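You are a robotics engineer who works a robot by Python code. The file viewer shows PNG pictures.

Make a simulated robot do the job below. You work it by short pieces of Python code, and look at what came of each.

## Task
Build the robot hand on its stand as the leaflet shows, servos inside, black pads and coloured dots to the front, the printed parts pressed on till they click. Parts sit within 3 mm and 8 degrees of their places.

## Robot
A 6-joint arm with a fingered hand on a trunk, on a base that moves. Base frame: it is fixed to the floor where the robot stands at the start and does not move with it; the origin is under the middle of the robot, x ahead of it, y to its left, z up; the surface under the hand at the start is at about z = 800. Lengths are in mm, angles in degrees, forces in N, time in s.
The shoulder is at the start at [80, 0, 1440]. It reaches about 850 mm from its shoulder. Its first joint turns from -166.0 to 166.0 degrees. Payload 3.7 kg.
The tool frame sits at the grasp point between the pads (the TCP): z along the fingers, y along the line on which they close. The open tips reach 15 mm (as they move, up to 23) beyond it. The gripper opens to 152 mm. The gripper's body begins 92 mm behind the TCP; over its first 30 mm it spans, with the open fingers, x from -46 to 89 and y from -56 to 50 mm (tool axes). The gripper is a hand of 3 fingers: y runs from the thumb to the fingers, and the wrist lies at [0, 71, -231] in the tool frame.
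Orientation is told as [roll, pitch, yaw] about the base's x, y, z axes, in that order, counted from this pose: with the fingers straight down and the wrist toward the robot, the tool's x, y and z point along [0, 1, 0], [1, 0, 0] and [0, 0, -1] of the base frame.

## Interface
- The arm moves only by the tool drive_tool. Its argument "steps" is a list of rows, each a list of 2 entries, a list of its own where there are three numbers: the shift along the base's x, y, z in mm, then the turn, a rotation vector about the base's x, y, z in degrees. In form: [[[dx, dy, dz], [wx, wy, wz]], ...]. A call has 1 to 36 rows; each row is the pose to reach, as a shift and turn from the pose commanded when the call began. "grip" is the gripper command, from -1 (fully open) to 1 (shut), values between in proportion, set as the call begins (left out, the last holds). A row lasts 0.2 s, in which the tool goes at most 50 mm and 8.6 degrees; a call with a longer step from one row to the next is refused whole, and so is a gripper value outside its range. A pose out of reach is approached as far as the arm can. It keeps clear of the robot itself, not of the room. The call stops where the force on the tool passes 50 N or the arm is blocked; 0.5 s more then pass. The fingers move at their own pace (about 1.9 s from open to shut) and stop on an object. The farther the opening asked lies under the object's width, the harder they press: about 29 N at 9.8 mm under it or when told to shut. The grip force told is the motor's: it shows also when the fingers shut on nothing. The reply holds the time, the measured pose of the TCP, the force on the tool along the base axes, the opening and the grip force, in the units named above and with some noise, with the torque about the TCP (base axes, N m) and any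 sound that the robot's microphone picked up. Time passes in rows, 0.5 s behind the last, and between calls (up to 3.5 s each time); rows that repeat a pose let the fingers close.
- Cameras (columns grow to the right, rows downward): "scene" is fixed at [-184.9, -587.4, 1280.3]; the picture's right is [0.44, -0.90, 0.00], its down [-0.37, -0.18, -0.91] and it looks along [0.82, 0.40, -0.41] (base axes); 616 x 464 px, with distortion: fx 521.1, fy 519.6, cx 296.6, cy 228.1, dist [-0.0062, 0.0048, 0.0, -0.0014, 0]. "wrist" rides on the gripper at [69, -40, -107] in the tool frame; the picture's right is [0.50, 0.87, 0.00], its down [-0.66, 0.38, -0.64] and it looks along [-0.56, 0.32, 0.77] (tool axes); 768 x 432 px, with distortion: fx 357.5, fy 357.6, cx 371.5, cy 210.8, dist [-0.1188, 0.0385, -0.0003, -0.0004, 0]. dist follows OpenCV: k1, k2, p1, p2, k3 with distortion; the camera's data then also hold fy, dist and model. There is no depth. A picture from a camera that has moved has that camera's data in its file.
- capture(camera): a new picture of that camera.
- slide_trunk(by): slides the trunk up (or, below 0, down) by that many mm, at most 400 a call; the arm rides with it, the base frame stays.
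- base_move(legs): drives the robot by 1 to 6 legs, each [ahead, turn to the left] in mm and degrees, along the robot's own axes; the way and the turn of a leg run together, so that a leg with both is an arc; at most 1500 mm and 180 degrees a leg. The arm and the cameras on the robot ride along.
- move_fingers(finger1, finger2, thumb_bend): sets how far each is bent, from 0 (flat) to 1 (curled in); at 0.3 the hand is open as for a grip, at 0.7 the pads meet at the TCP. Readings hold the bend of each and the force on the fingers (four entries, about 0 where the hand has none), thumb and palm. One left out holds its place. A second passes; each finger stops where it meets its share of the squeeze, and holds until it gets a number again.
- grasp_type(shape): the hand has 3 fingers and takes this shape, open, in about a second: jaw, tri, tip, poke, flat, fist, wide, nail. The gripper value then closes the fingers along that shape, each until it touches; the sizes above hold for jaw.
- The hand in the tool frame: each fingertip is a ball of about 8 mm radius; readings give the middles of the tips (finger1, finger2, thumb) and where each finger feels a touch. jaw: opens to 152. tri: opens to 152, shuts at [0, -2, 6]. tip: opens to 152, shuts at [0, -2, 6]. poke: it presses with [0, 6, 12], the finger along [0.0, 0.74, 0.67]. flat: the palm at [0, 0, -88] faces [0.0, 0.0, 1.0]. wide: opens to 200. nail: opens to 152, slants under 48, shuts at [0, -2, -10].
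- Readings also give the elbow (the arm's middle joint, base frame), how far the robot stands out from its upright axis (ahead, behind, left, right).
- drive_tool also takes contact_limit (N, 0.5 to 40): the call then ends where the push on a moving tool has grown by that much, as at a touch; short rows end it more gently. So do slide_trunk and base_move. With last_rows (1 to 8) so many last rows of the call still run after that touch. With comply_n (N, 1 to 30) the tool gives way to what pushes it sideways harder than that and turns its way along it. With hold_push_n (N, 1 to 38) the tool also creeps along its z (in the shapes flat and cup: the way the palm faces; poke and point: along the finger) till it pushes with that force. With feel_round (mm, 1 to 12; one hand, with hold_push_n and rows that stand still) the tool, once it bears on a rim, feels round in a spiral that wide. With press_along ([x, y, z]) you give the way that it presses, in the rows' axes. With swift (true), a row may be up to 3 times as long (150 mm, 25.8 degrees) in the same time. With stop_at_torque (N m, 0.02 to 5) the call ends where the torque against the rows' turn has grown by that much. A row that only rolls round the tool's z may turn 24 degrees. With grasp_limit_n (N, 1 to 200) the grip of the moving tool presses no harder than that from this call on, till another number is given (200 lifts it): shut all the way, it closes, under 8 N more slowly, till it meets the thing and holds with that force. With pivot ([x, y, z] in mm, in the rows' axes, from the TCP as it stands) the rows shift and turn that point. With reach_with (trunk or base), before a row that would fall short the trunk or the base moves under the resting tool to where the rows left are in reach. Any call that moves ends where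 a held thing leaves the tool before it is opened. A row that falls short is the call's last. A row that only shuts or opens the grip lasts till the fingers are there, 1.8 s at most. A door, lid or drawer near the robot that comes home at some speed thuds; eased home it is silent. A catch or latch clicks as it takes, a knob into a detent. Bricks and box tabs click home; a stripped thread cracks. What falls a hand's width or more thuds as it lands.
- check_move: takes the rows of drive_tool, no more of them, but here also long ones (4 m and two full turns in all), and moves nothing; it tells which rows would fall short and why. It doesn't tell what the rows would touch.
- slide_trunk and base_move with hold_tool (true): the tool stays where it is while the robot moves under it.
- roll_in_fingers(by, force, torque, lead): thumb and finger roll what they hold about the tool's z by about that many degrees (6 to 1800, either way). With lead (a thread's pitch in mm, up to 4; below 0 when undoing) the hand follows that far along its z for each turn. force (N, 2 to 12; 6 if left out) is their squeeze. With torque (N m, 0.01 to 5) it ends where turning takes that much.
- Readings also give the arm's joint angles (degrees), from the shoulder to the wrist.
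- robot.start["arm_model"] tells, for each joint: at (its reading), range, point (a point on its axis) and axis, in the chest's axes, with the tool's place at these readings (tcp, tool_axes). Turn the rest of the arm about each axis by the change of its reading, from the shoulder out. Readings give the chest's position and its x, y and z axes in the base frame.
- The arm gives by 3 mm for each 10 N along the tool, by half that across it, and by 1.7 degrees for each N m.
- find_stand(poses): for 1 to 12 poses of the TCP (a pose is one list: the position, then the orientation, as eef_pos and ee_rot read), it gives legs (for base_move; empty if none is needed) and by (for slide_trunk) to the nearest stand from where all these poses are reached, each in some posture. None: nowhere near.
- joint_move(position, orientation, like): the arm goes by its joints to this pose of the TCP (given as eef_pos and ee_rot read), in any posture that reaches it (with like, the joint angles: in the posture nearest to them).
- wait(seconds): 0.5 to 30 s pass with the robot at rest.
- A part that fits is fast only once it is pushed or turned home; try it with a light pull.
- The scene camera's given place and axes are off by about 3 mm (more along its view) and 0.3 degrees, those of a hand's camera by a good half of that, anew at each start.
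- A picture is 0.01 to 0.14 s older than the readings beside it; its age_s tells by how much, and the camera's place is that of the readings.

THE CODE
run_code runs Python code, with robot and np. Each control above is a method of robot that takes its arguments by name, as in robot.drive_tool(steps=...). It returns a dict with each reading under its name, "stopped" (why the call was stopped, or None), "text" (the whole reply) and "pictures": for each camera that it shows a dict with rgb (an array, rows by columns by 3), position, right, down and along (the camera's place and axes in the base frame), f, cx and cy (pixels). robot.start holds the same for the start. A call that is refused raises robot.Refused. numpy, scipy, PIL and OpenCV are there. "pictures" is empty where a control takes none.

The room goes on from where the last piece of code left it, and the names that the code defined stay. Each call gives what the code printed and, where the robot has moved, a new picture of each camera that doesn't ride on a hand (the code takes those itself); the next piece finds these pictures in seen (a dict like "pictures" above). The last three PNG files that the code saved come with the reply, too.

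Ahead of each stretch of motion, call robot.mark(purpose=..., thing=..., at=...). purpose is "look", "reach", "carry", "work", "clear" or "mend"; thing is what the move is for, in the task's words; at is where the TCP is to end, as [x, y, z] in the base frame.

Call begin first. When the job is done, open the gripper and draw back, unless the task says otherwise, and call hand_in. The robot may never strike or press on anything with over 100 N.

Request:
begin()

```text
The code runs in /workdir/runs/start0.
time: 0.0
eef_pos: [390.3, -454.3, 1091.1]
ee_rot: [0.0, 0.0, 0.1]
force: [-0.8, 0.0, -0.8]
ft_torque: [0.02, 0.0, -0.02]
gripper_width: 152.0
gripper_force: 0.0
shape: jaw
bend: [0.3, 0.3, 0.3]
finger forces: [0.0, 0.1, 0.0, 0.0, 0.1, 0.0]
fingertips: [[73.7, 42.1, 5.2], [-73.5, 42.1, 6.9], [0.2, -84.3, 5.2]]
joint angles: [50.0, 69.2, 0.0, 21.7, -33.0, -115.2, -57.8]
elbow: [292.0, -255.4, 1351.5]
trunk travel left (down, up): [-801.0, 39.0]
robot x, y, heading: [2.1, 3.3, -0.1]
stands out: [523.0, 268.0, 304.0, 540.0]
chest position: [-0.7, 0.2, 1440.0]
chest axes: [[1.0, 0.0, 0.0], [0.0, 1.0, 0.0002], [0.0, -0.0002, 1.0]]
at 0 s; pictures: scene
```

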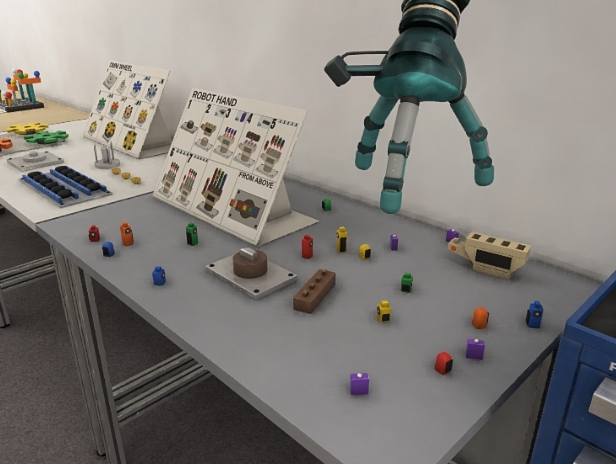

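```python
from PIL import Image
import cv2, json
print(robot.start.keys())
for k,v in robot.start.items():
    if k not in('pictures','text'): print(k, v)
def save(p,name,scale=1,crop=None):
    im=Image.fromarray(p['rgb'] if isinstance(p,dict) else p)
    if crop: im=im.crop(crop)
    if scale!=1: im=im.resize((int(im.width*scale),int(im.height*scale)),Image.LANCZOS)
    im.save(name)
r=robot.capture(camera='scene'); print(r.keys()); 
S0=r['pictures']['scene']; print({k:v for k,v in S0.items() if k!='rgb'})
r=robot.capture(camera='wrist'); W0=r['pictures']['wrist']; print({k:v for k,v in W0.items() if k!='rgb'})
save(S0,'s0.png',2.5); save(W0,'w0.png',2); save(S0,'leaf.png',7,(145,80,315,255))
```

```text
dict_keys(['stopped', 'text', 'time', 'eef_pos', 'ee_rot', 'force', 'ft_torque', 'gripper_width', 'gripper_force', 'shape', 'bend', 'finger forces', 'fingertips', 'joint angles', 'elbow', 'trunk travel left (down, up)', 'robot x, y, heading', 'stands out', 'chest position', 'chest axes', 'pictures', 'arm_model'])
stopped None
time 0.0
eef_pos [390.3, -454.3, 1091.1]
ee_rot [0.0, 0.0, 0.1]
force [-0.8, 0.0, -0.8]
ft_torque [0.02, 0.0, -0.02]
gripper_width 152.0
gripper_force 0.0
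shape jaw
bend [0.3, 0.3, 0.3]
finger forces [0.0, 0.1, 0.0, 0.0, 0.1, 0.0]
fingertips [[73.7, 42.1, 5.2], [-73.5, 42.1, 6.9], [0.2, -84.3, 5.2]]
joint angles [50.0, 69.2, 0.0, 21.7, -33.0, -115.2, -57.8]
elbow [292.0, -255.4, 1351.5]
trunk travel left (down, up) [-801.0, 39.0]
robot x, y, heading [2.1, 3.3, -0.1]
stands out [523.0, 268.0, 304.0, 540.0]
chest position [-0.7, 0.2, 1440.0]
chest axes [[1.0, 0.0, 0.0], [0.0, 1.0, 0.0002], [0.0, -0.0002, 1.0]]
arm_model {'at': [49.99, 69.18, 0.0, 21.72, -32.96, -115.17, -57.8], 'range': [[-164.0, 164.0], [-66.0, 124.0], [0.0, 0.0], [2.0, 147.0], [-164.0, 164.0], [-115.0, 55.0], [-172.0, 172.0]], 'point': [[80.0, 0.3, 98.3], [80.0, 0.2, 0.1], [141.5, -73.1, -36.3], [293.1, -253.7, -88.4], [347.3, -318.2, -122.2], [461.7, -454.5, -119.3], [416.7, -454.5, -172.9]], 'axis': [[0.0, -0.0002, -1.0], [-0.766, -0.6429, 0.0001], [0.0, 0.0, 0.0], [-0.766, -0.6429, 0.0001], [0.6428, -0.7659, 0.0159], [-0.6482, -0.5328, 0.544], [-0.6428, -0.0001, -0.7661]], 'slides': [False, False, False, False, False, False, False], 'tcp': [390.9, -454.6, -349.9], 'tool_axes': [[-0.0001, 1.0, -0.0001], [1.0, 0.0001, 0.0], [0.0, -0.0001, -1.0]]}
dict_keys(['stopped', 'text', 'taken', 'pictures'])
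{'position': array([-184.9, -587.4, 1280.3]), 'right': array([ 0.4396, -0.8982,  0.    ]), 'down': array([-0.3666, -0.1794, -0.9129]), 'along': array([ 0.82  ,  0.4013, -0.4081]), 'f': 521.1, 'cx': 296.6, 'cy': 228.1, 'fy': 519.6, 'dist': array([-0.0062,  0.0048,  0.    , -0.0014,  0.    ]), 'model': 'radial', 'age_s': 0.062}
{'position': array([ 351.7, -385.5, 1197.4]), 'right': array([8.656e-01, 5.007e-01, 7.000e-04]), 'down': array([ 0.3831, -0.6631,  0.6431]), 'along': array([ 0.3224, -0.5565, -0.7657]), 'f': 357.5, 'cx': 371.5, 'cy': 210.8, 'fy': 357.6, 'dist': array([-0.1188,  0.0385, -0.0003, -0.0004,  0.    ]), 'model': 'radial', 'age_s': 0.029}
at 0 s; pictures: s0.png, w0.png, leaf.png
```

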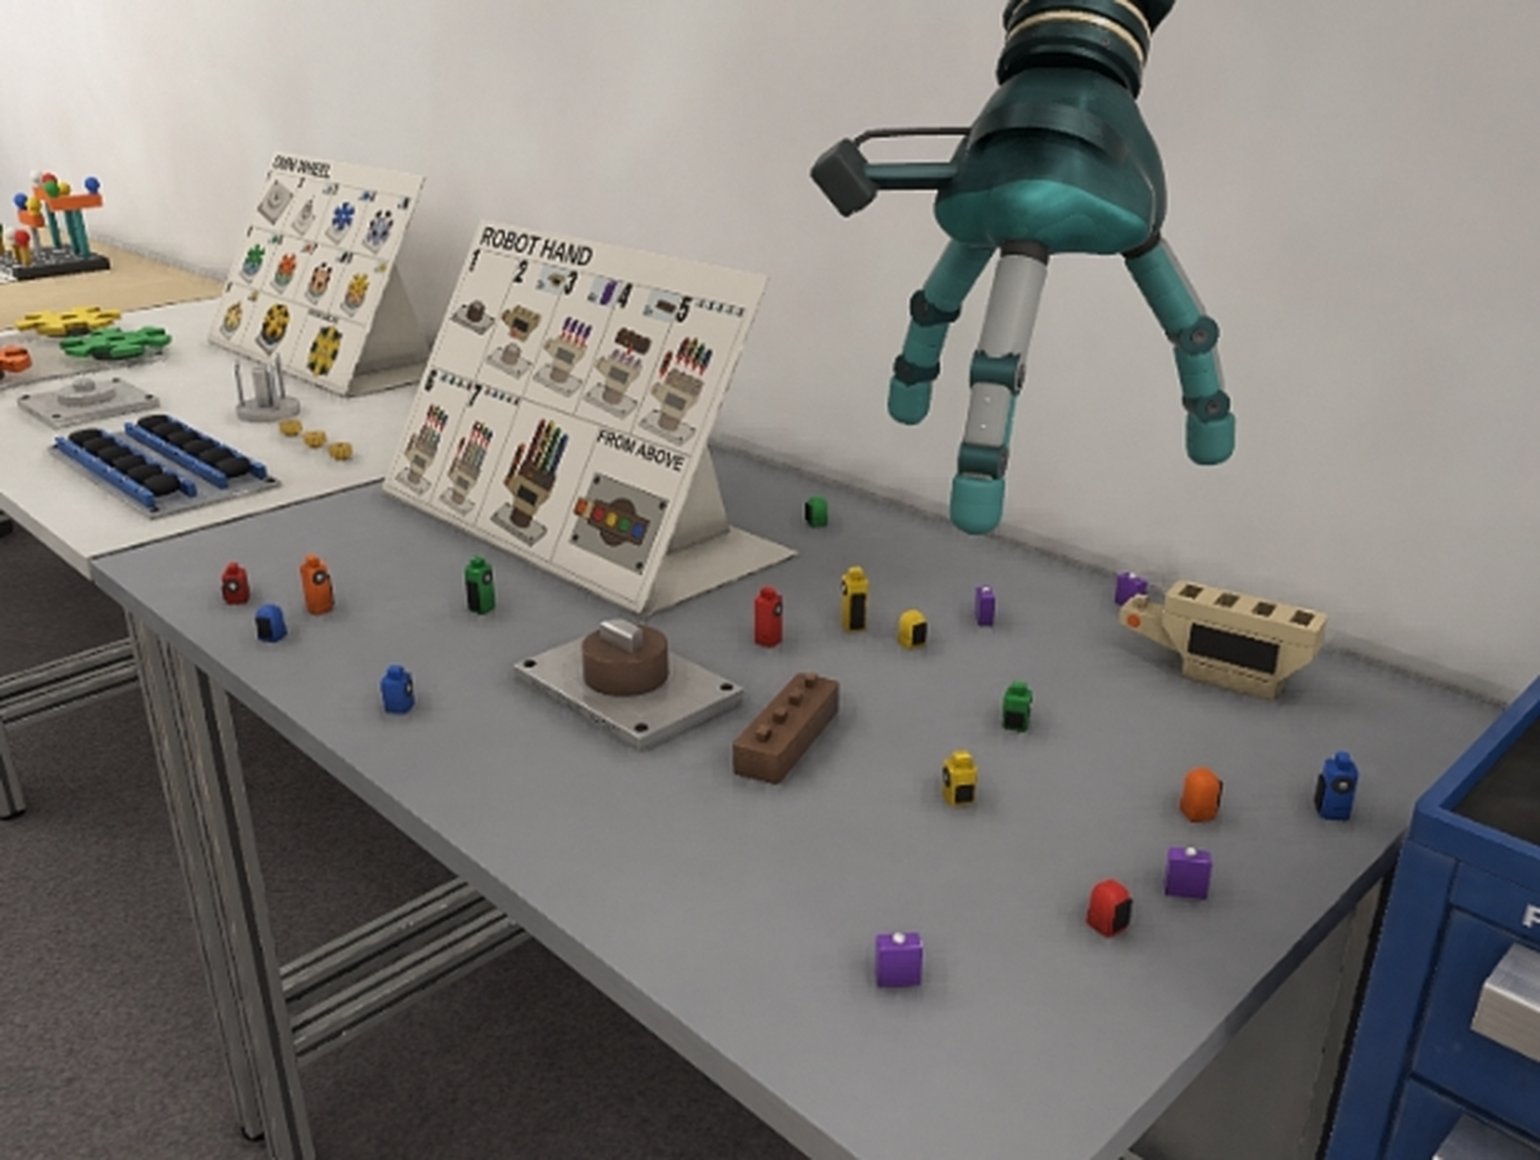

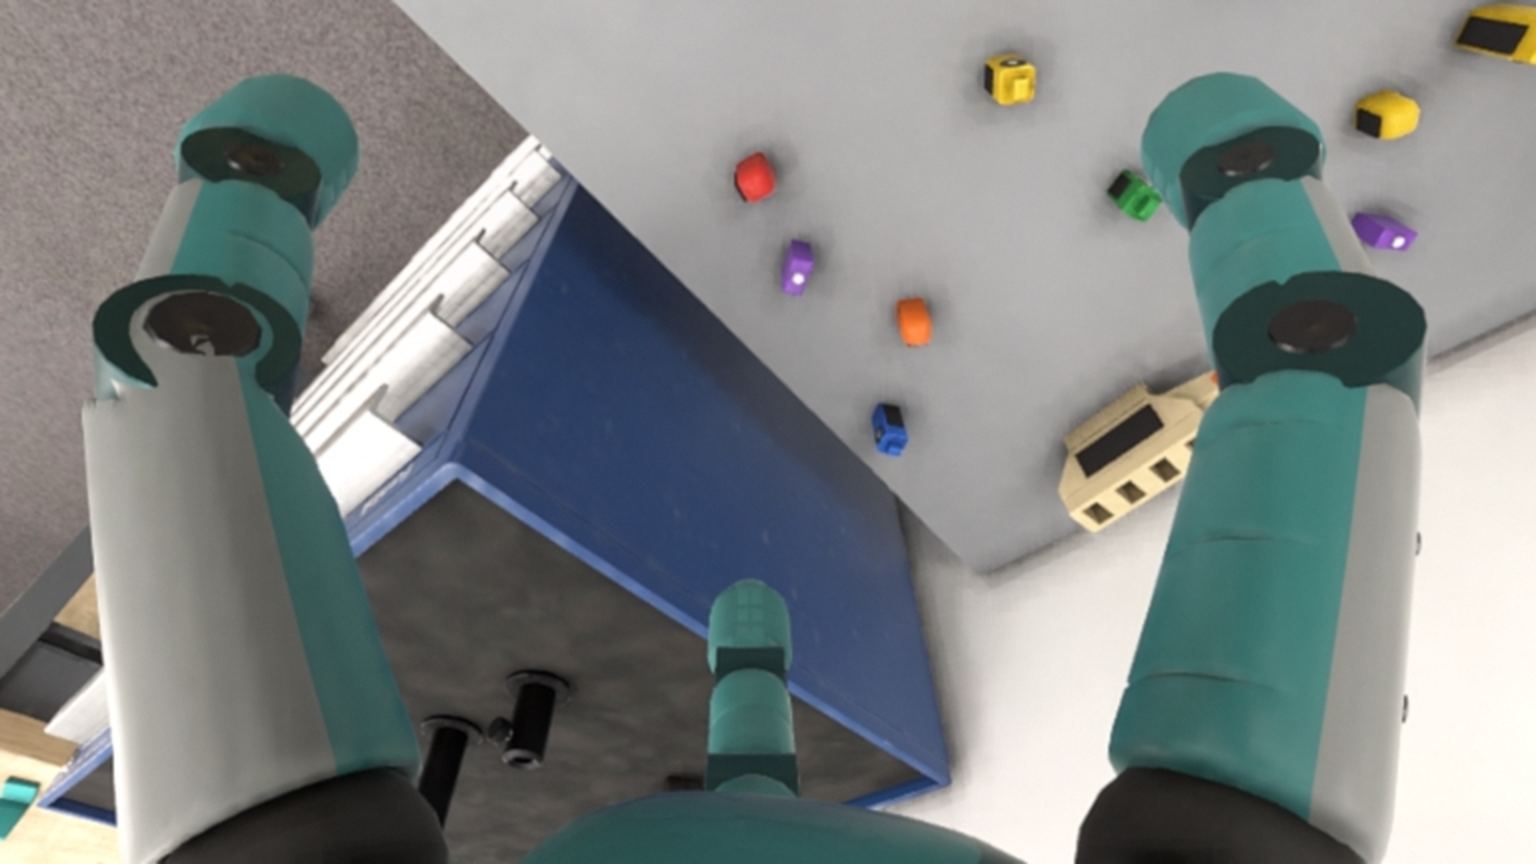

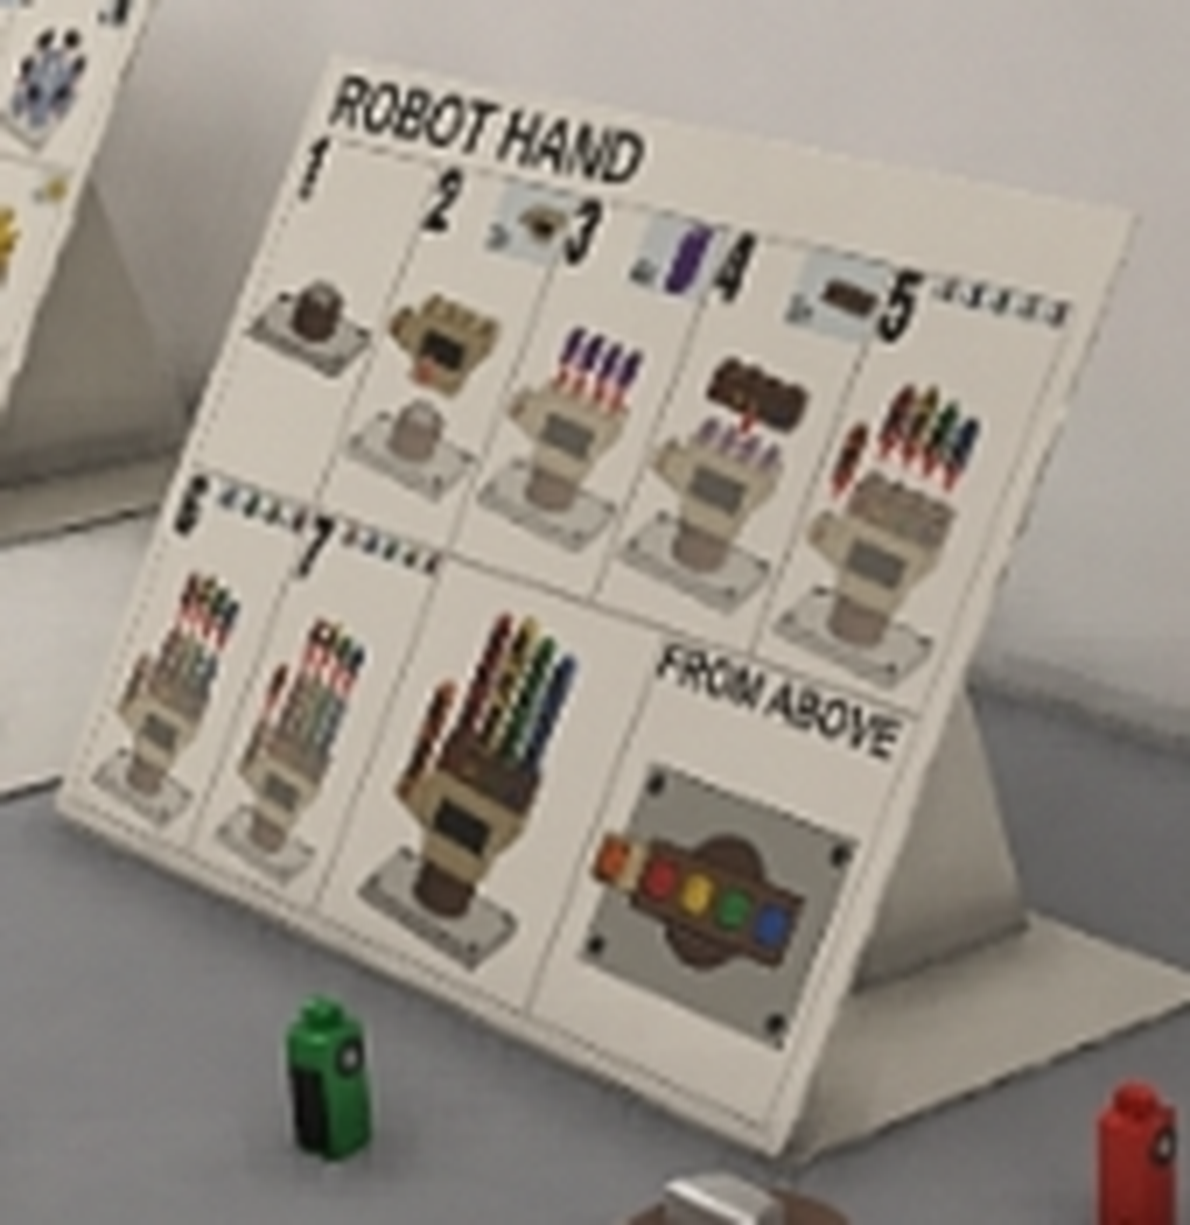

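```python
from scipy.spatial.transform import Rotation as Rot
def K(p): return np.array([[p['f'],0,p['cx']],[0,p['fy'],p['cy']],[0,0,1.]])
def RC(p):
    M=np.array([p['right'],p['down'],p['along']],float)
    U,_,Vt=np.linalg.svd(M); return U@Vt
def ray(p,uv):
    uv=np.array(uv,float).reshape(-1,1,2)
    n=cv2.undistortPointsIter(uv,K(p),np.array(p['dist'],float),None,None,(3,50,1e-9)).reshape(-1,2)
    d=np.c_[n,np.ones(len(n))]@RC(p)
    return d/np.linalg.norm(d,axis=1,keepdims=True)
def onz(p,uv,z):
    d=ray(p,uv); o=np.array(p['position'],float)
    t=(z-o[2])/d[:,2]; P=o+d*t[:,None]
    return P[0] if len(P)==1 else P
def proj(p,P):
    P=np.array(P,float).reshape(-1,3)
    c=(P-p['position'])@RC(p).T
    uv,_=cv2.projectPoints(c,np.zeros(3),np.zeros(3),K(p),np.array(p['dist'],float))
    uv=uv.reshape(-1,2); return uv[0] if len(uv)==1 else uv
def tri(obs):
    A=np.zeros((3,3));b=np.zeros(3)
    for p,uv in obs:
        d=ray(p,uv)[0]; M=np.eye(3)-np.outer(d,d); A+=M; b+=M@p['position']
    X=np.linalg.solve(A,b)
    return X,[np.round(proj(p,X)-uv,1) for p,uv in obs]
def cap(cam,n=6):
    ps=[robot.capture(camera=cam)['pictures'][cam] for i in range(n)]
    p=dict(ps[-1]); p['f32']=np.mean([q['rgb'].astype(np.float32) for q in ps],0); p['rgb']=np.clip(p['f32']+.5,0,255).astype(np.uint8)
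    for k in('position','right','down','along'): p[k]=np.mean([q[k] for q in ps],0)
    return p
S0=cap('scene',16); W0=cap('wrist',8)
np.set_printoptions(precision=1,suppress=True,linewidth=150)
pts={'red_mid':(235,598),'blue_tip':(270,636),'or_prox':(318,607),'green_prox':(481,607),'blue_mid':(398,706),'red_prox':(768,640),'yel_prox':(854,625),'yel_tip':(912,643),'sv1':(985,622),'sv2':(1130,600),'green_tip':(816,523),'green_mid':(1017,725),'yel_mid':(959,799),'or_tip':(1200,813),'blue_prox':(1335,813),'sv3':(1187,893),'red_tip':(1109,927),'sv4':(899,981),'palm':(1232,685),'bar':(786,742),'standc1':(515,675),'standc2':(642,750),'standc3':(742,700),'leafL':(384,490),'leafR':(642,612),'leafB':(797,553),'tblFL':(92,560)}
for k,v in pts.items(): print(k,onz(S0,np.array(v)/2.5-0.3,800))
print(tri([(S0,np.array((1190,852))/2.5-.3),(W0,np.array((798,278))/2-.25)]))
print(tri([(S0,np.array((985,588))/2.5-.3),(W0,np.array((1398,242))/2-.25)]))
save(S0,'a.png',7,(70,200,280,310)); save(S0,'b.png',7,(280,190,560,330)); save(S0,'c.png',7,(190,220,350,320))
```

```text
red_mid [536.3 252.7 800. ]
blue_tip [495.1 172.2 800. ]
or_prox [554.  175.7 800. ]
green_prox [614.9  51.3 800. ]
blue_mid [450.9   4.5 800. ]
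red_prox [ 666.3 -194.   800. ]
yel_prox [ 722.2 -246.3  800. ]
yel_tip [ 712.3 -300.3  800. ]
sv1 [ 775.3 -342.1  800. ]
sv2 [ 871.9 -442.3  800. ]
green_tip [ 916.4 -129.3  800. ]
green_mid [ 623.6 -410.4  800. ]
yel_mid [ 515.3 -401.4  800. ]
or_tip [ 567.6 -544.7  800. ]
blue_prox [ 605.5 -622.4  800. ]
sv3 [ 480.4 -550.1  800. ]
red_tip [ 430.1 -515.5  800. ]
sv4 [ 337.2 -424.5  800. ]
palm [ 752.7 -541.1  800. ]
bar [ 530.1 -271.5  800. ]
standc1 [527.8 -44.9 800. ]
standc2 [ 476.9 -186.5  800. ]
standc3 [ 569.6 -218.   800. ]
leafL [802.5 314.2 800. ]
leafR [666.6 -76.5 800. ]
leafB [ 839.6 -142.8  800. ]
tblFL [539.5 433.2 800. ]
(array([ 481.6, -546.3,  826.2]), [array([-1.2,  0.5]), array([-0.1,  1.6])])
(array([ 776. , -337.8,  829.5]), [array([-0.9,  0.2]), array([-0.7,  1.5])])
at 0 s; pictures: a.png, b.png, c.png
```

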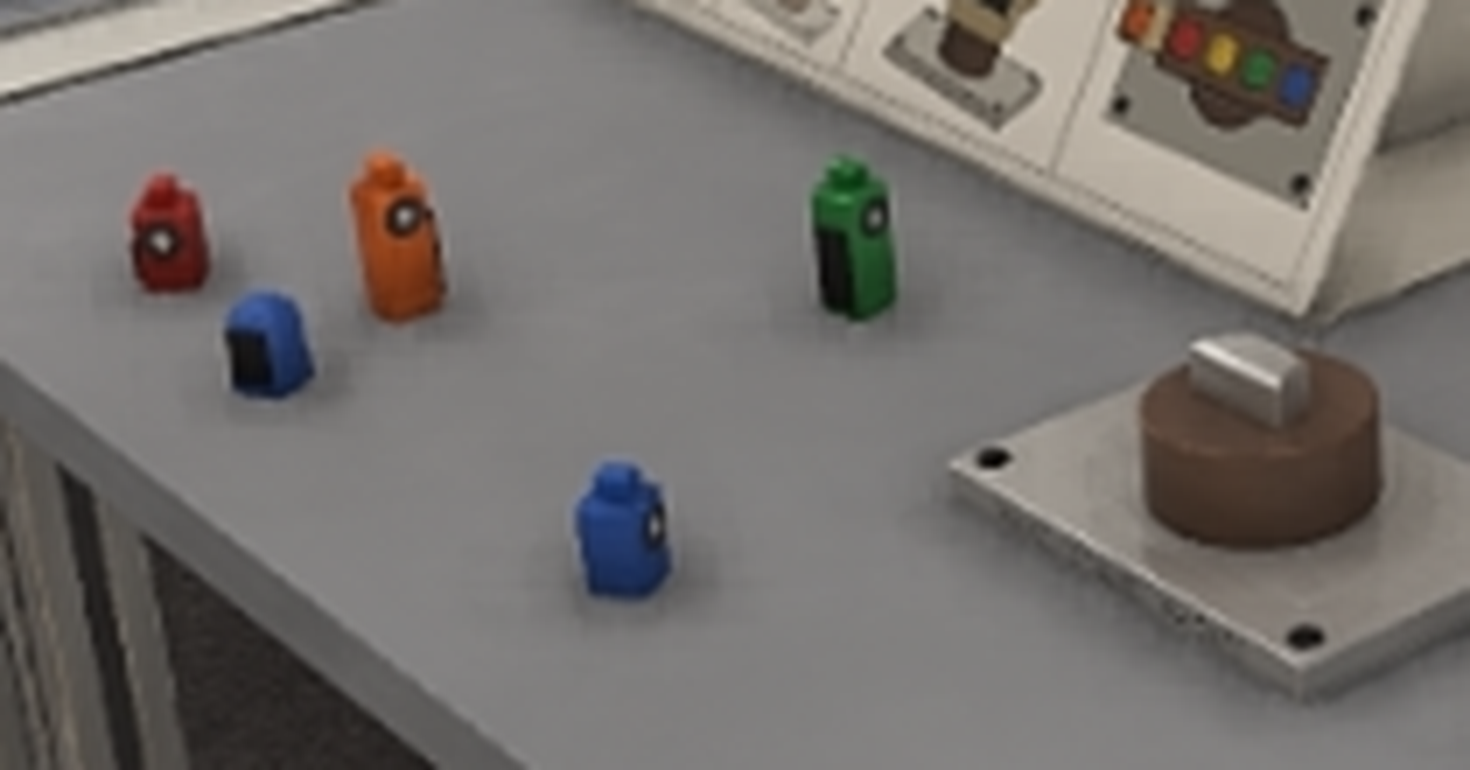

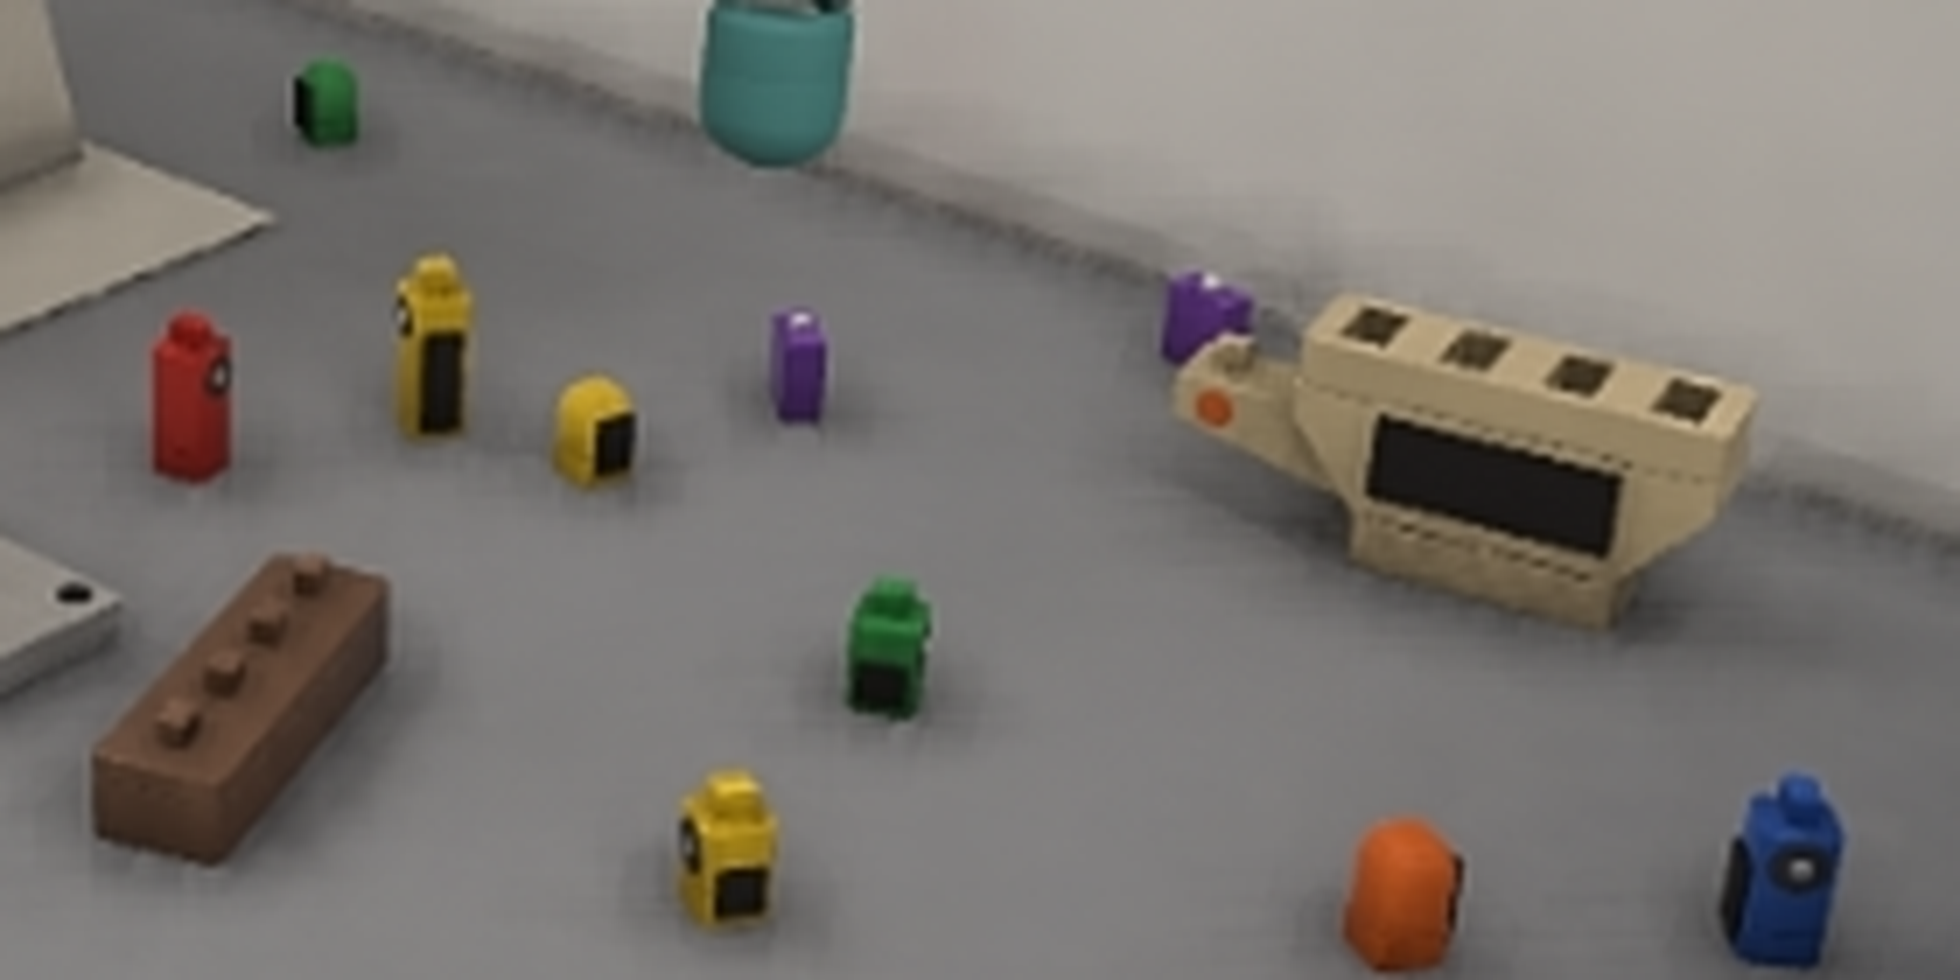

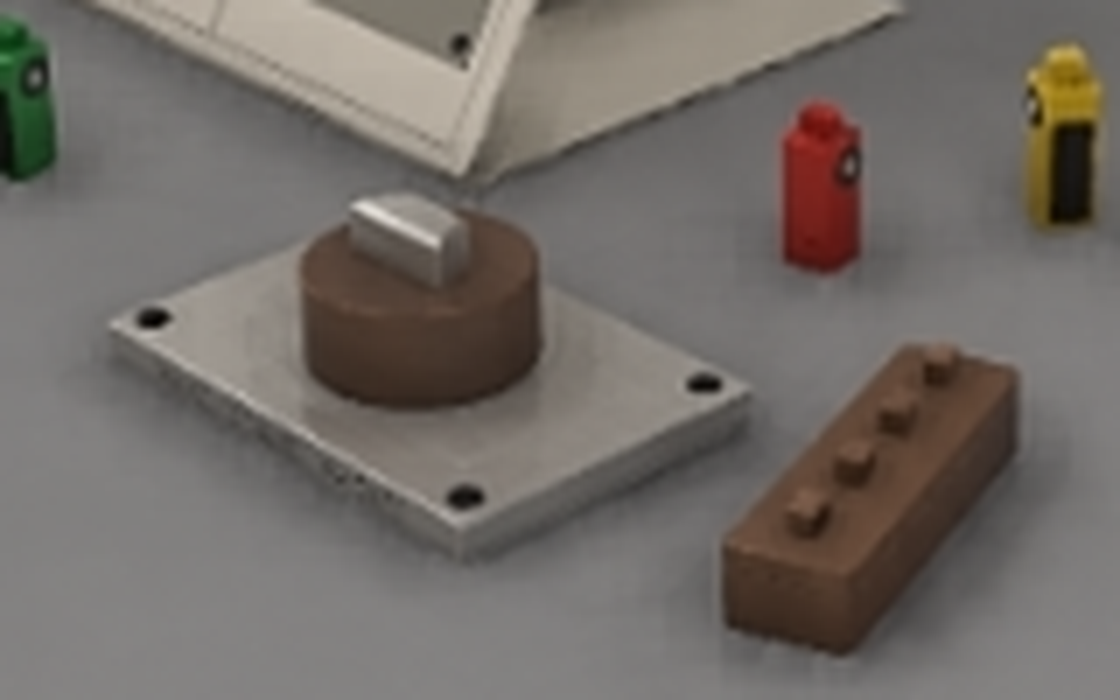

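```python
from scipy.optimize import least_squares
AM=robot.start['arm_model']
JI=[0,1,3,4,5,6]
q_at=np.array(AM['at'])[JI]; q_rng=np.array(AM['range'])[JI]
Jp=np.array(AM['point'])[JI]; Ja=np.array(AM['axis'])[JI]; Ja/=np.linalg.norm(Ja,axis=1,keepdims=True)
T0p=np.array(AM['tcp']); T0R=np.array(AM['tool_axes']).T
R0=np.array([[0,1,0],[1,0,0],[0,0,-1.]]).T
def rod(a,t):
    Kx=np.array([[0,-a[2],a[1]],[a[2],0,-a[0]],[-a[1],a[0],0]]); return np.eye(3)+np.sin(t)*Kx+(1-np.cos(t))*Kx@Kx
def fk(q,full=False):
    R=np.eye(3);t=np.zeros(3);P=[];A=[]
    for i in range(6):
        P.append(R@Jp[i]+t);A.append(R@Ja[i])
        Ri=rod(Ja[i],np.radians(q[i]-q_at[i])); t=t+R@(Jp[i]-Ri@Jp[i]); R=R@Ri
    if full: return R@T0p+t,R@T0R,np.array(P),np.array(A)
    return R@T0p+t,R@T0R
def RT(rpy): return Rot.from_euler('xyz',rpy,degrees=True).as_matrix()@R0
def rpy_of(R): return Rot.from_matrix(R@R0.T).as_euler('xyz',degrees=True)
def Rz(a): return rod(np.array([0,0,1.]),np.radians(a))
def ik_local(p,R,q0,it=40):
    q=np.array(q0,float)
    for k in range(it):
        pp,RR,P,A=fk(q,True)
        e=np.r_[p-pp,200*Rot.from_matrix(R@RR.T).as_rotvec()]
        if np.linalg.norm(e)<0.05: break
        J=np.vstack([np.cross(A,pp-P).T,200*A.T])
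        dq=np.degrees(np.linalg.solve(J.T@J+25*np.eye(6),J.T@e)); m=np.abs(dq).max()
        if m>25: dq*=25/m
        q=q+dq
    return q,np.linalg.norm(e)
def to_chest(p,R,st):
    x,y,h,z=st; Rh=Rz(h)
    return Rh.T@(np.array(p,float)-[x,y,z]),Rh.T@R
def ik(p,R,st,flip=False):
    pc,Rc=to_chest(p,R,st); w=pc+Rc@[0,71,-231]
    q=np.array([-np.degrees(np.arctan2(w[1],w[0]-80)),30,60,0,-80,0.])
    # arm part
    f=lambda x: fk([x[0],x[1],x[2],0,-80,0],True)[2][4]-w
    s=least_squares(f,q[:3]); q[:3]=s.x
    if np.linalg.norm(s.fun)>2: return None
    best=None
    for a6 in(-120,0,120):
        q[3:]=[0,-80,a6]
        qq,e=ik_local(pc,Rc,q)
        qq=(qq+180)%360-180
        if e<1 and qq[4]<0: best=qq;break
    return best
def marg(q): return -99 if q is None else np.min(np.minimum(q-q_rng[:,0],q_rng[:,1]-q))
print(fk(np.array(robot.start['joint angles'])[JI]))
for d in(300,400,500,600):
  for zt in (1479,1350):
    print('dist',d,'trunk',zt)
    for psi in range(-180,180,30):
        q=ik([80+d,0,830],RT([0,0,psi+180]),(0,0,0,zt))
        print('  ',psi,q,round(marg(q)))
```

```text
(array([ 390.7, -454.7, -349.7]), array([[ 0.,  1., -0.],
       [ 1., -0., -0.],
       [-0., -0., -1.]]))
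dist 300 trunk 1479
   -180 [   0.    15.7   59.8   -0.  -115.5   -0. ] -1
   -150 [  -5.6   14.1   62.2  -16.8 -112.8  -25.8] 2
   -120 [ -10.3    9.7   68.5  -30.4 -104.5  -50.4] 11
   -90 [-13.2   3.6  76.4 -38.7 -90.7 -73.5] 24
   -60 [-13.   -2.8  83.7 -40.2 -72.2 -97.2] 43
   -30 [  -8.4   -7.8   88.8  -30.5  -51.9 -128.8] 43
   0 [  0.1  -9.8  90.7   0.1 -40.9 179.9] -8
   30 [  8.5  -7.8  88.8  30.5 -51.9 128.7] 43
   60 [ 13.1  -2.7  83.6  40.2 -72.2  97.2] 43
   90 [ 13.3   3.7  76.3  38.7 -90.7  73.4] 24
   120 [  10.4    9.7   68.5   30.4 -104.5   50.4] 10
   150 [   5.6   14.1   62.2   16.7 -112.8   25.8] 2
dist 300 trunk 1350
   -180 [   0.    12.7   92.7   -0.  -145.4   -0. ] -30
   -150 [  -5.6   11.4   94.6  -24.8 -140.6  -38.8] -26
   -120 [ -10.3    7.7   99.5  -38.8 -128.6  -68.7] -14
   -90 [ -13.2    2.3  106.2  -42.6 -112.6  -92.4] 2
   -60 [ -13.    -3.7  113.   -38.1  -94.3 -115.1] 21
   -30 [  -8.4   -8.8  118.   -24.2  -77.1 -143. ] 29
   0 [  0.1 -10.8 119.9   0.  -69.1 179.9] -8
   30 [  8.5  -8.7 118.   24.2 -77.2 143. ] 29
   60 [ 13.1  -3.7 113.   38.1 -94.4 115.1] 21
   90 [  13.3    2.4  106.2   42.7 -112.6   92.3] 2
   120 [  10.4    7.7   99.5   38.8 -128.7   68.7] -14
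   150 [   5.6   11.4   94.5   24.8 -140.7   38.8] -26
dist 400 trunk 1479
   -180 None -99
   -150 None -99
   -120 [ -8.   39.1  16.8 -30.6 -84.1 -41. ] 15
   -90 [-10.   24.2  46.1 -39.8 -81.2 -69.7] 34
   -60 [ -9.5  15.5  60.2 -41.3 -65.9 -96.3] 49
   -30 [  -5.9    9.6   68.6  -30.4  -48.2 -129.6] 42
   0 [  0.    7.5  71.5   0.  -38.9 179.9] -8
   30 [  6.    9.6  68.6  30.4 -48.3 129.6] 42
   60 [  9.6  15.5  60.1  41.3 -66.   96.3] 49
   90 [ 10.   24.2  46.   39.8 -81.2  69.7] 34
   120 [  8.   41.5  11.2  30.8 -81.5  39.4] 9
   150 None -99
dist 400 trunk 1350
   -180 [   0.    31.3   62.9   -0.  -134.1   -0. ] -19
   -150 [  -4.4   29.5   66.   -21.5 -130.6  -34.5] -16
   -120 [  -8.    24.9   73.9  -36.  -120.5  -64.7] -6
   -90 [ -10.    18.8   83.7  -41.2 -106.   -90.5] 9
   -60 [  -9.5   12.5   93.   -37.   -89.3 -115.5] 26
   -30 [  -5.9    7.6   99.6  -23.1  -74.3 -144.4] 28
   0 [  0.    5.8 102.    0.  -67.8 180. ] -8
   30 [  6.    7.7  99.6  23.1 -74.4 144.4] 28
   60 [  9.6  12.5  93.   37.  -89.3 115.4] 26
   90 [  10.1   18.8   83.7   41.2 -106.    90.5] 9
   120 [   8.    25.    73.8   36.  -120.5   64.7] -6
   150 [   4.4   29.6   65.9   21.5 -130.6   34.5] -16
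dist 500 trunk 1479
   -180 None -99
   -150 None -99
   -120 None -99
   -90 None -99
   -60 None -99
   -30 [  -4.6   40.6   13.5  -49.7  -28.6 -106.2] 11
   0 [  0.   31.8  31.9   0.  -23.8 179.9] -8
   30 [  4.6  40.6  13.5  49.7 -28.6 106.1] 12
   60 None -99
   90 None -99
   120 None -99
   150 None -99
dist 500 trunk 1350
   -180 None -99
   -150 None -99
   -120 None -99
   -90 [ -8.   39.8  46.9 -39.6 -92.7 -81.7] 22
   -60 [  -7.5   30.8   63.7  -37.2  -79.4 -110.4] 36
   -30 [  -4.6   25.    73.7  -23.5  -66.  -142.1] 30
   0 [  0.   23.   77.1   0.  -60.1 180. ] -8
   30 [  4.6  25.   73.7  23.6 -66.  142.1] 30
   60 [  7.5  30.8  63.7  37.2 -79.4 110.4] 36
   90 [  8.1  39.9  46.8  39.6 -92.6  81.7] 22
   120 None -99
   150 None -99
dist 600 trunk 1479
   -180 None -99
   -150 None -99
   -120 None -99
   -90 None -99
   -60 None -99
   -30 None -99
   0 None -99
   30 None -99
   60 None -99
   90 None -99
   120 None -99
   150 None -99
dist 600 trunk 1350
   -180 None -99
   -150 None -99
   -120 None -99
   -90 None -99
   -60 None -99
   -30 None -99
   0 [  0.   61.2   0.3   0.  -21.5 179.9] -8
   30 None -99
   60 None -99
   90 None -99
   120 None -99
   150 None -99
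at 0 s; pictures: none, as the robot has not moved
```

```python
from PIL import ImageDraw
def zoom(p,box,s,name=None,grid=10,lines=None,pts=None,gamma=1.0):
    x0,y0,x1,y1=[int(round(v)) for v in box]
    src=p['f32'] if 'f32' in p else p['rgb'].astype(np.float32)
    M=np.array([[s,0,-x0*s],[0,s,-y0*s]],float)
    a=cv2.warpAffine(src,M,(int((x1-x0)*s),int((y1-y0)*s)),flags=cv2.INTER_CUBIC)
    a=255*(np.clip(a,0,255)/255)**gamma
    im=Image.fromarray(a.astype(np.uint8)); d=ImageDraw.Draw(im)
    if grid:
        for x in range(-(-x0//grid)*grid,x1,grid):
            d.line([((x-x0)*s,0),((x-x0)*s,8)],fill=(255,255,0)); d.text(((x-x0)*s+2,8),str(x),fill=(255,255,0))
        for y in range(-(-y0//grid)*grid,y1,grid):
            d.line([(0,(y-y0)*s),(8,(y-y0)*s)],fill=(255,255,0)); d.text((10,(y-y0)*s-4),str(y),fill=(255,255,0))
    for L in (lines or []):
        col=(0,255,255)
        if isinstance(L,tuple): L,col=L
        uv=(proj(p,L)-[x0,y0])*s; d.line([tuple(u) for u in uv],fill=col,width=1)
    for P in (pts if pts is not None else []):
        u=(proj(p,P)-[x0,y0])*s; d.ellipse([u[0]-2,u[1]-2,u[0]+2,u[1]+2],outline=(255,0,255))
    if name: im.save(name)
    return im
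zoom(S0,(440,220,540,290),14,'a.png'); zoom(W0,(520,175,620,275),12,'b.png')
# rectified leaflet
src=np.float32([[192.3,87.6],[307,109.6],[256.3,245],[153,195.5]])
H=cv2.getPerspectiveTransform(src,np.float32([[0,0],[1600,0],[1600,1100],[0,1100]]))
a=cv2.warpPerspective(S0['f32'],H,(1600,1100),flags=cv2.INTER_CUBIC); Image.fromarray(np.clip(a*1.2,0,255).astype(np.uint8)).save('c.png')
```

```text
at 0 s; pictures: a.png, b.png, c.png
```

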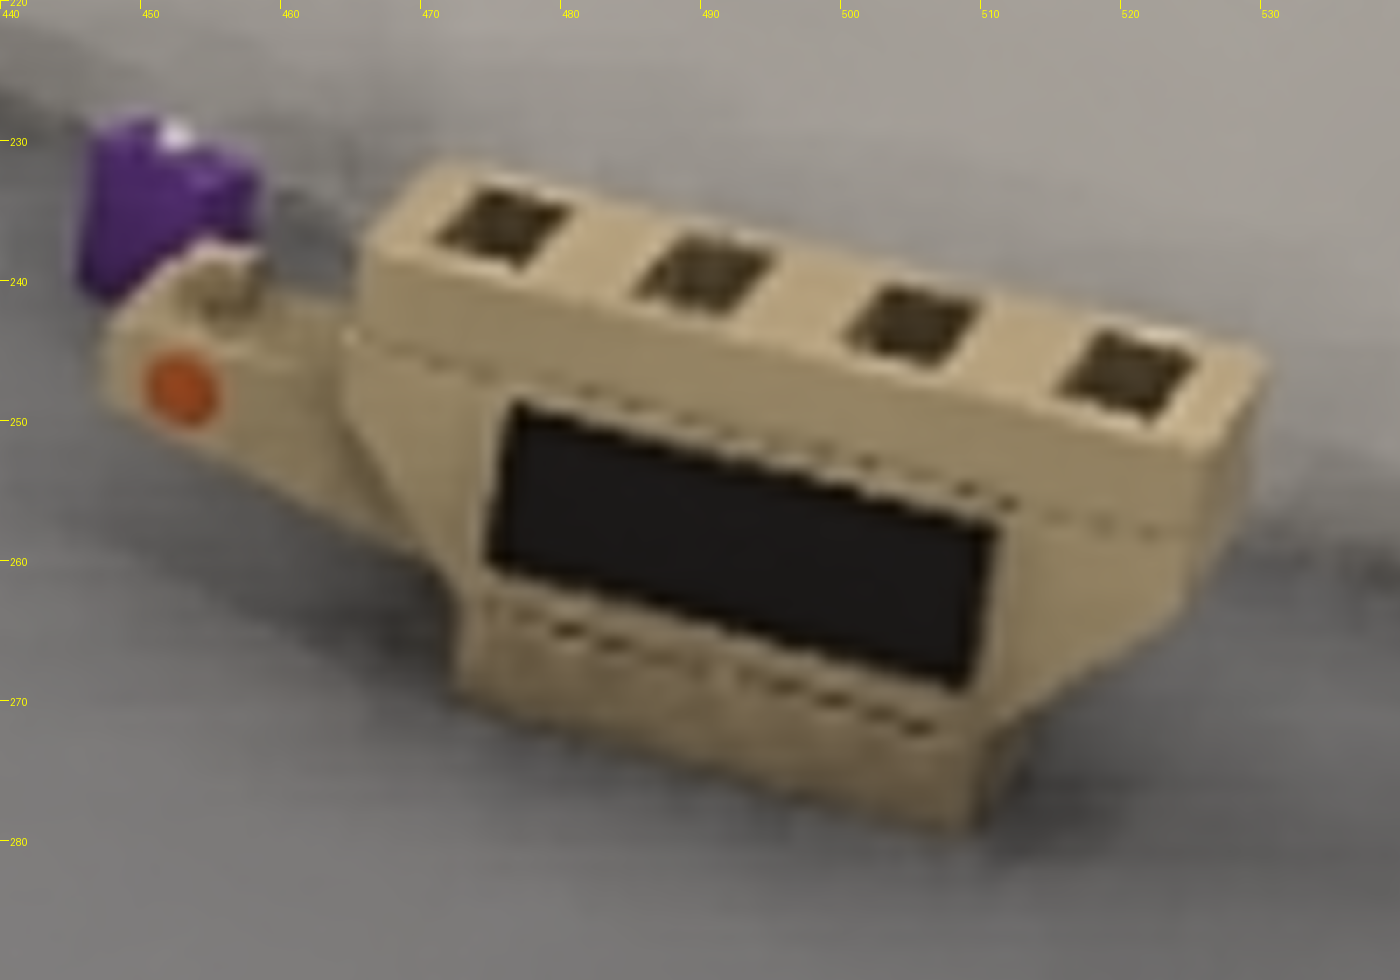

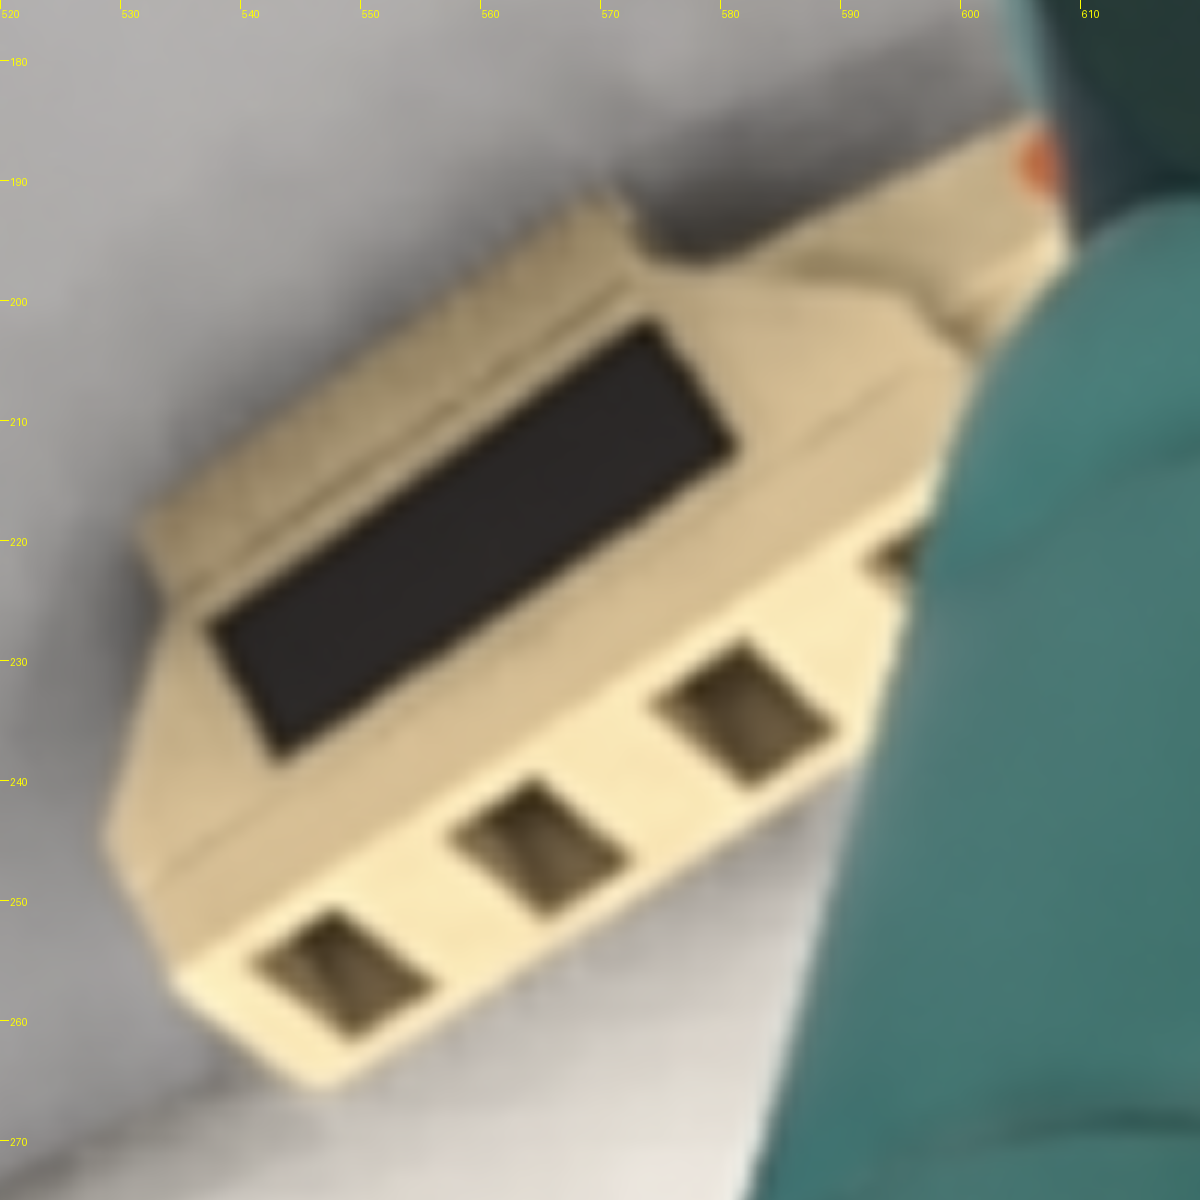

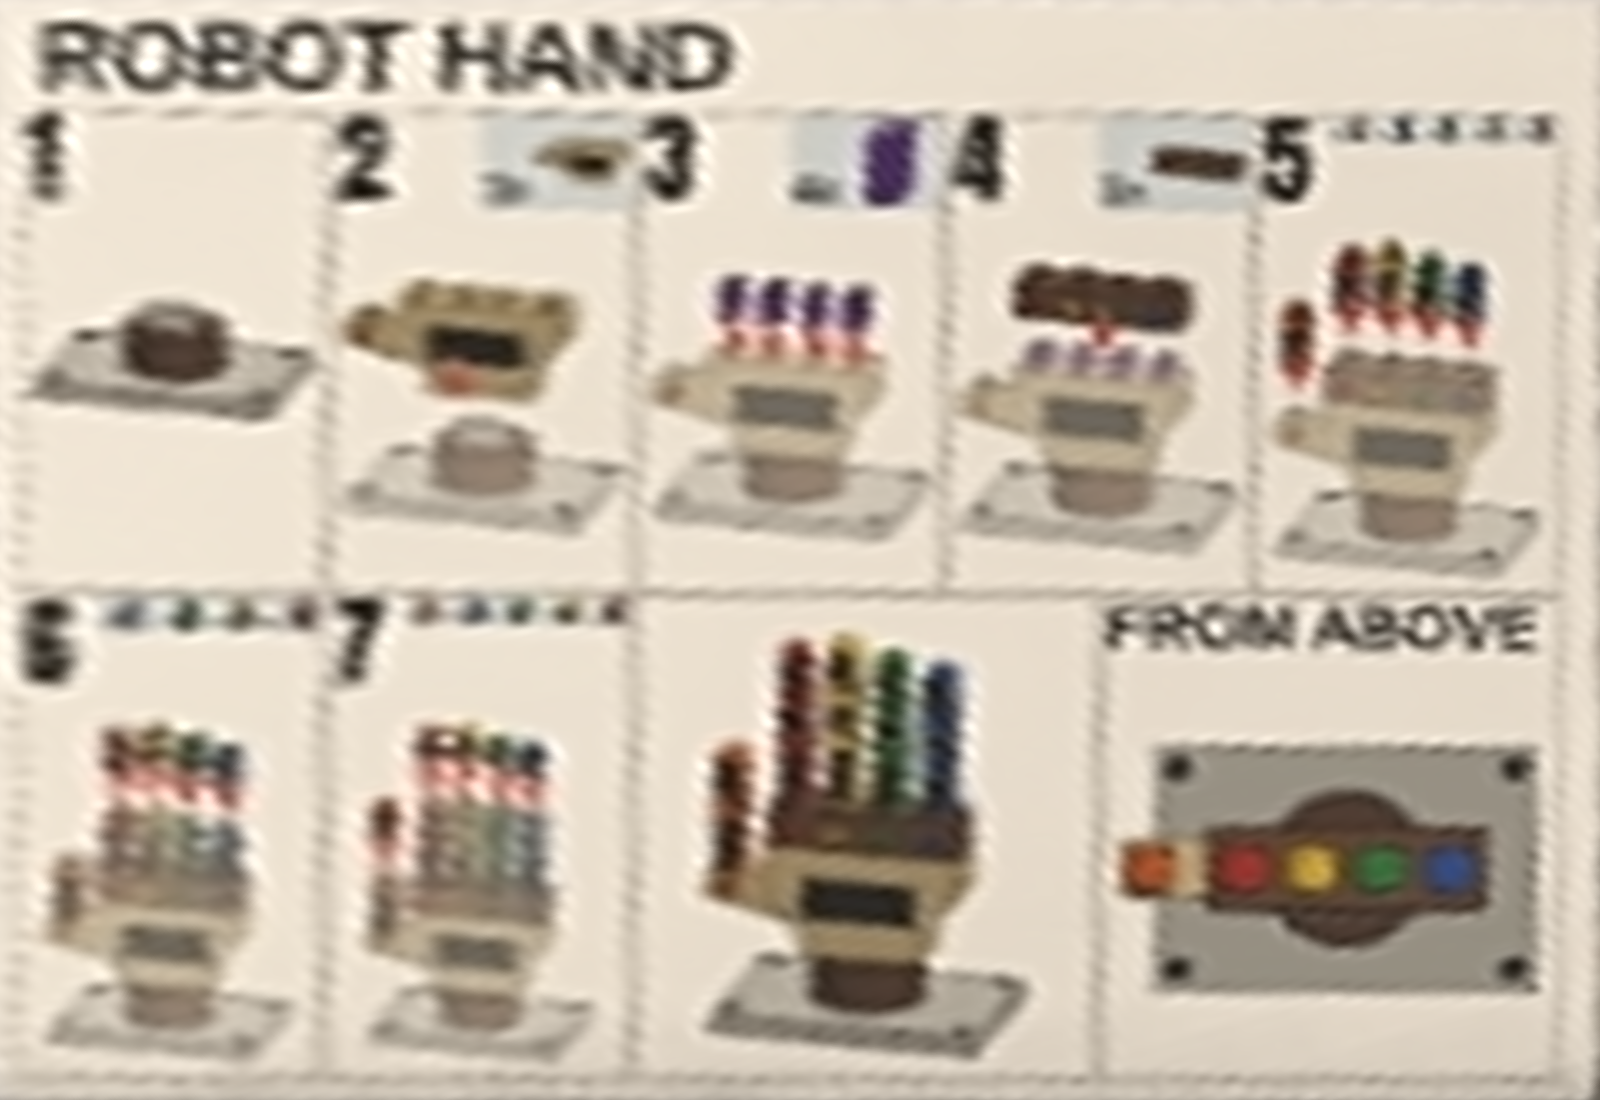

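```python
sa=lambda x,y:np.array([440+x/14,220+y/14]); wb=lambda x,y:np.array([520+x/12,175+y/12])
for n,s,w in [('pocket4',sa(1128,375),wb(343,975)),('pocket3',sa(913,323),wb(540,847)),('pocket2',sa(705,273),wb(744,715)),
 ('padTL',sa(512,399),wb(742,450)),('padTR',sa(1003,523),wb(278,768)),('padBR',sa(968,692),wb(204,627)),('padBL',sa(484,568),wb(652,313)),('botR',sa(975,832),wb(133,520)),('botL',sa(452,692),wb(603,183)),('topFR',sa(1215,447),wb(172,980)),('topBR',sa(1268,352),wb(320,1095))]:
    print(n,*tri([(S0,s),(W0,w)]))
sc=lambda x,y:np.array([190+(x+.5)/7-.5,220+(y+.5)/7-.5])
for z in(808,810):
  B=onz(S0,[sc(152,318),sc(465,497),sc(704,384)],z); print(B,np.linalg.norm(B[1]-B[0]),np.linalg.norm(B[2]-B[1]),np.degrees(np.arctan2(*(B[0]-B[1])[[1,0]])),np.degrees(np.arctan2(*(B[2]-B[1])[[1,0]])),(B[0]+B[2])/2)
zoom(S0,(200,235,305,305),14,'a.png')
```

```text
pocket4 [ 756.1 -578.8  861.7] [array([-1. ,  0.8]), array([0.1, 1.6])]
pocket3 [ 760.1 -551.8  861.8] [array([-1. ,  0.8]), array([0. , 1.7])]
pocket2 [ 764. -525.  862.] [array([-1. ,  0.8]), array([-0. ,  1.7])]
padTL [ 748.8 -504.4  845.6] [array([-1.1,  0.7]), array([-0.1,  1.7])]
padTR [ 740.8 -567.4  844.6] [array([-1.1,  0.8]), array([-0. ,  1.7])]
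padBR [ 739.7 -567.2  820.3] [array([-1. ,  0.7]), array([-0. ,  1.5])]
padBL [ 749.9 -504.3  819.7] [array([-0.9,  0.6]), array([-0.1,  1.4])]
botR [ 740.4 -570.2  798.9] [array([-1.7,  1.1]), array([-0.1,  2.3])]
botL [ 751.  -501.6  798.7] [array([-1.5,  0.8]), array([-0.2,  2.2])]
topFR [ 738.7 -590.4  861.4] [array([-1.2,  1. ]), array([0.1, 1.8])]
topBR [ 769.8 -594.8  862.5] [array([-0.9,  0.8]), array([0.1, 1.5])]
[[ 536.2  -52.6  808. ]
 [ 491.5 -177.3  808. ]
 [ 569.5 -204.9  808. ]] 132.45605055861293 82.6894633004412 70.30370567390474 -19.52133159253093 [ 552.8 -128.7  808. ]
[[ 533.1  -54.8  810. ]
 [ 488.7 -179.   810. ]
 [ 566.3 -206.5  810. ]] 131.89515261002677 82.33930677577288 70.30370567390476 -19.521331592530895 [ 549.7 -130.7  810. ]
at 0 s; pictures: a.png
```

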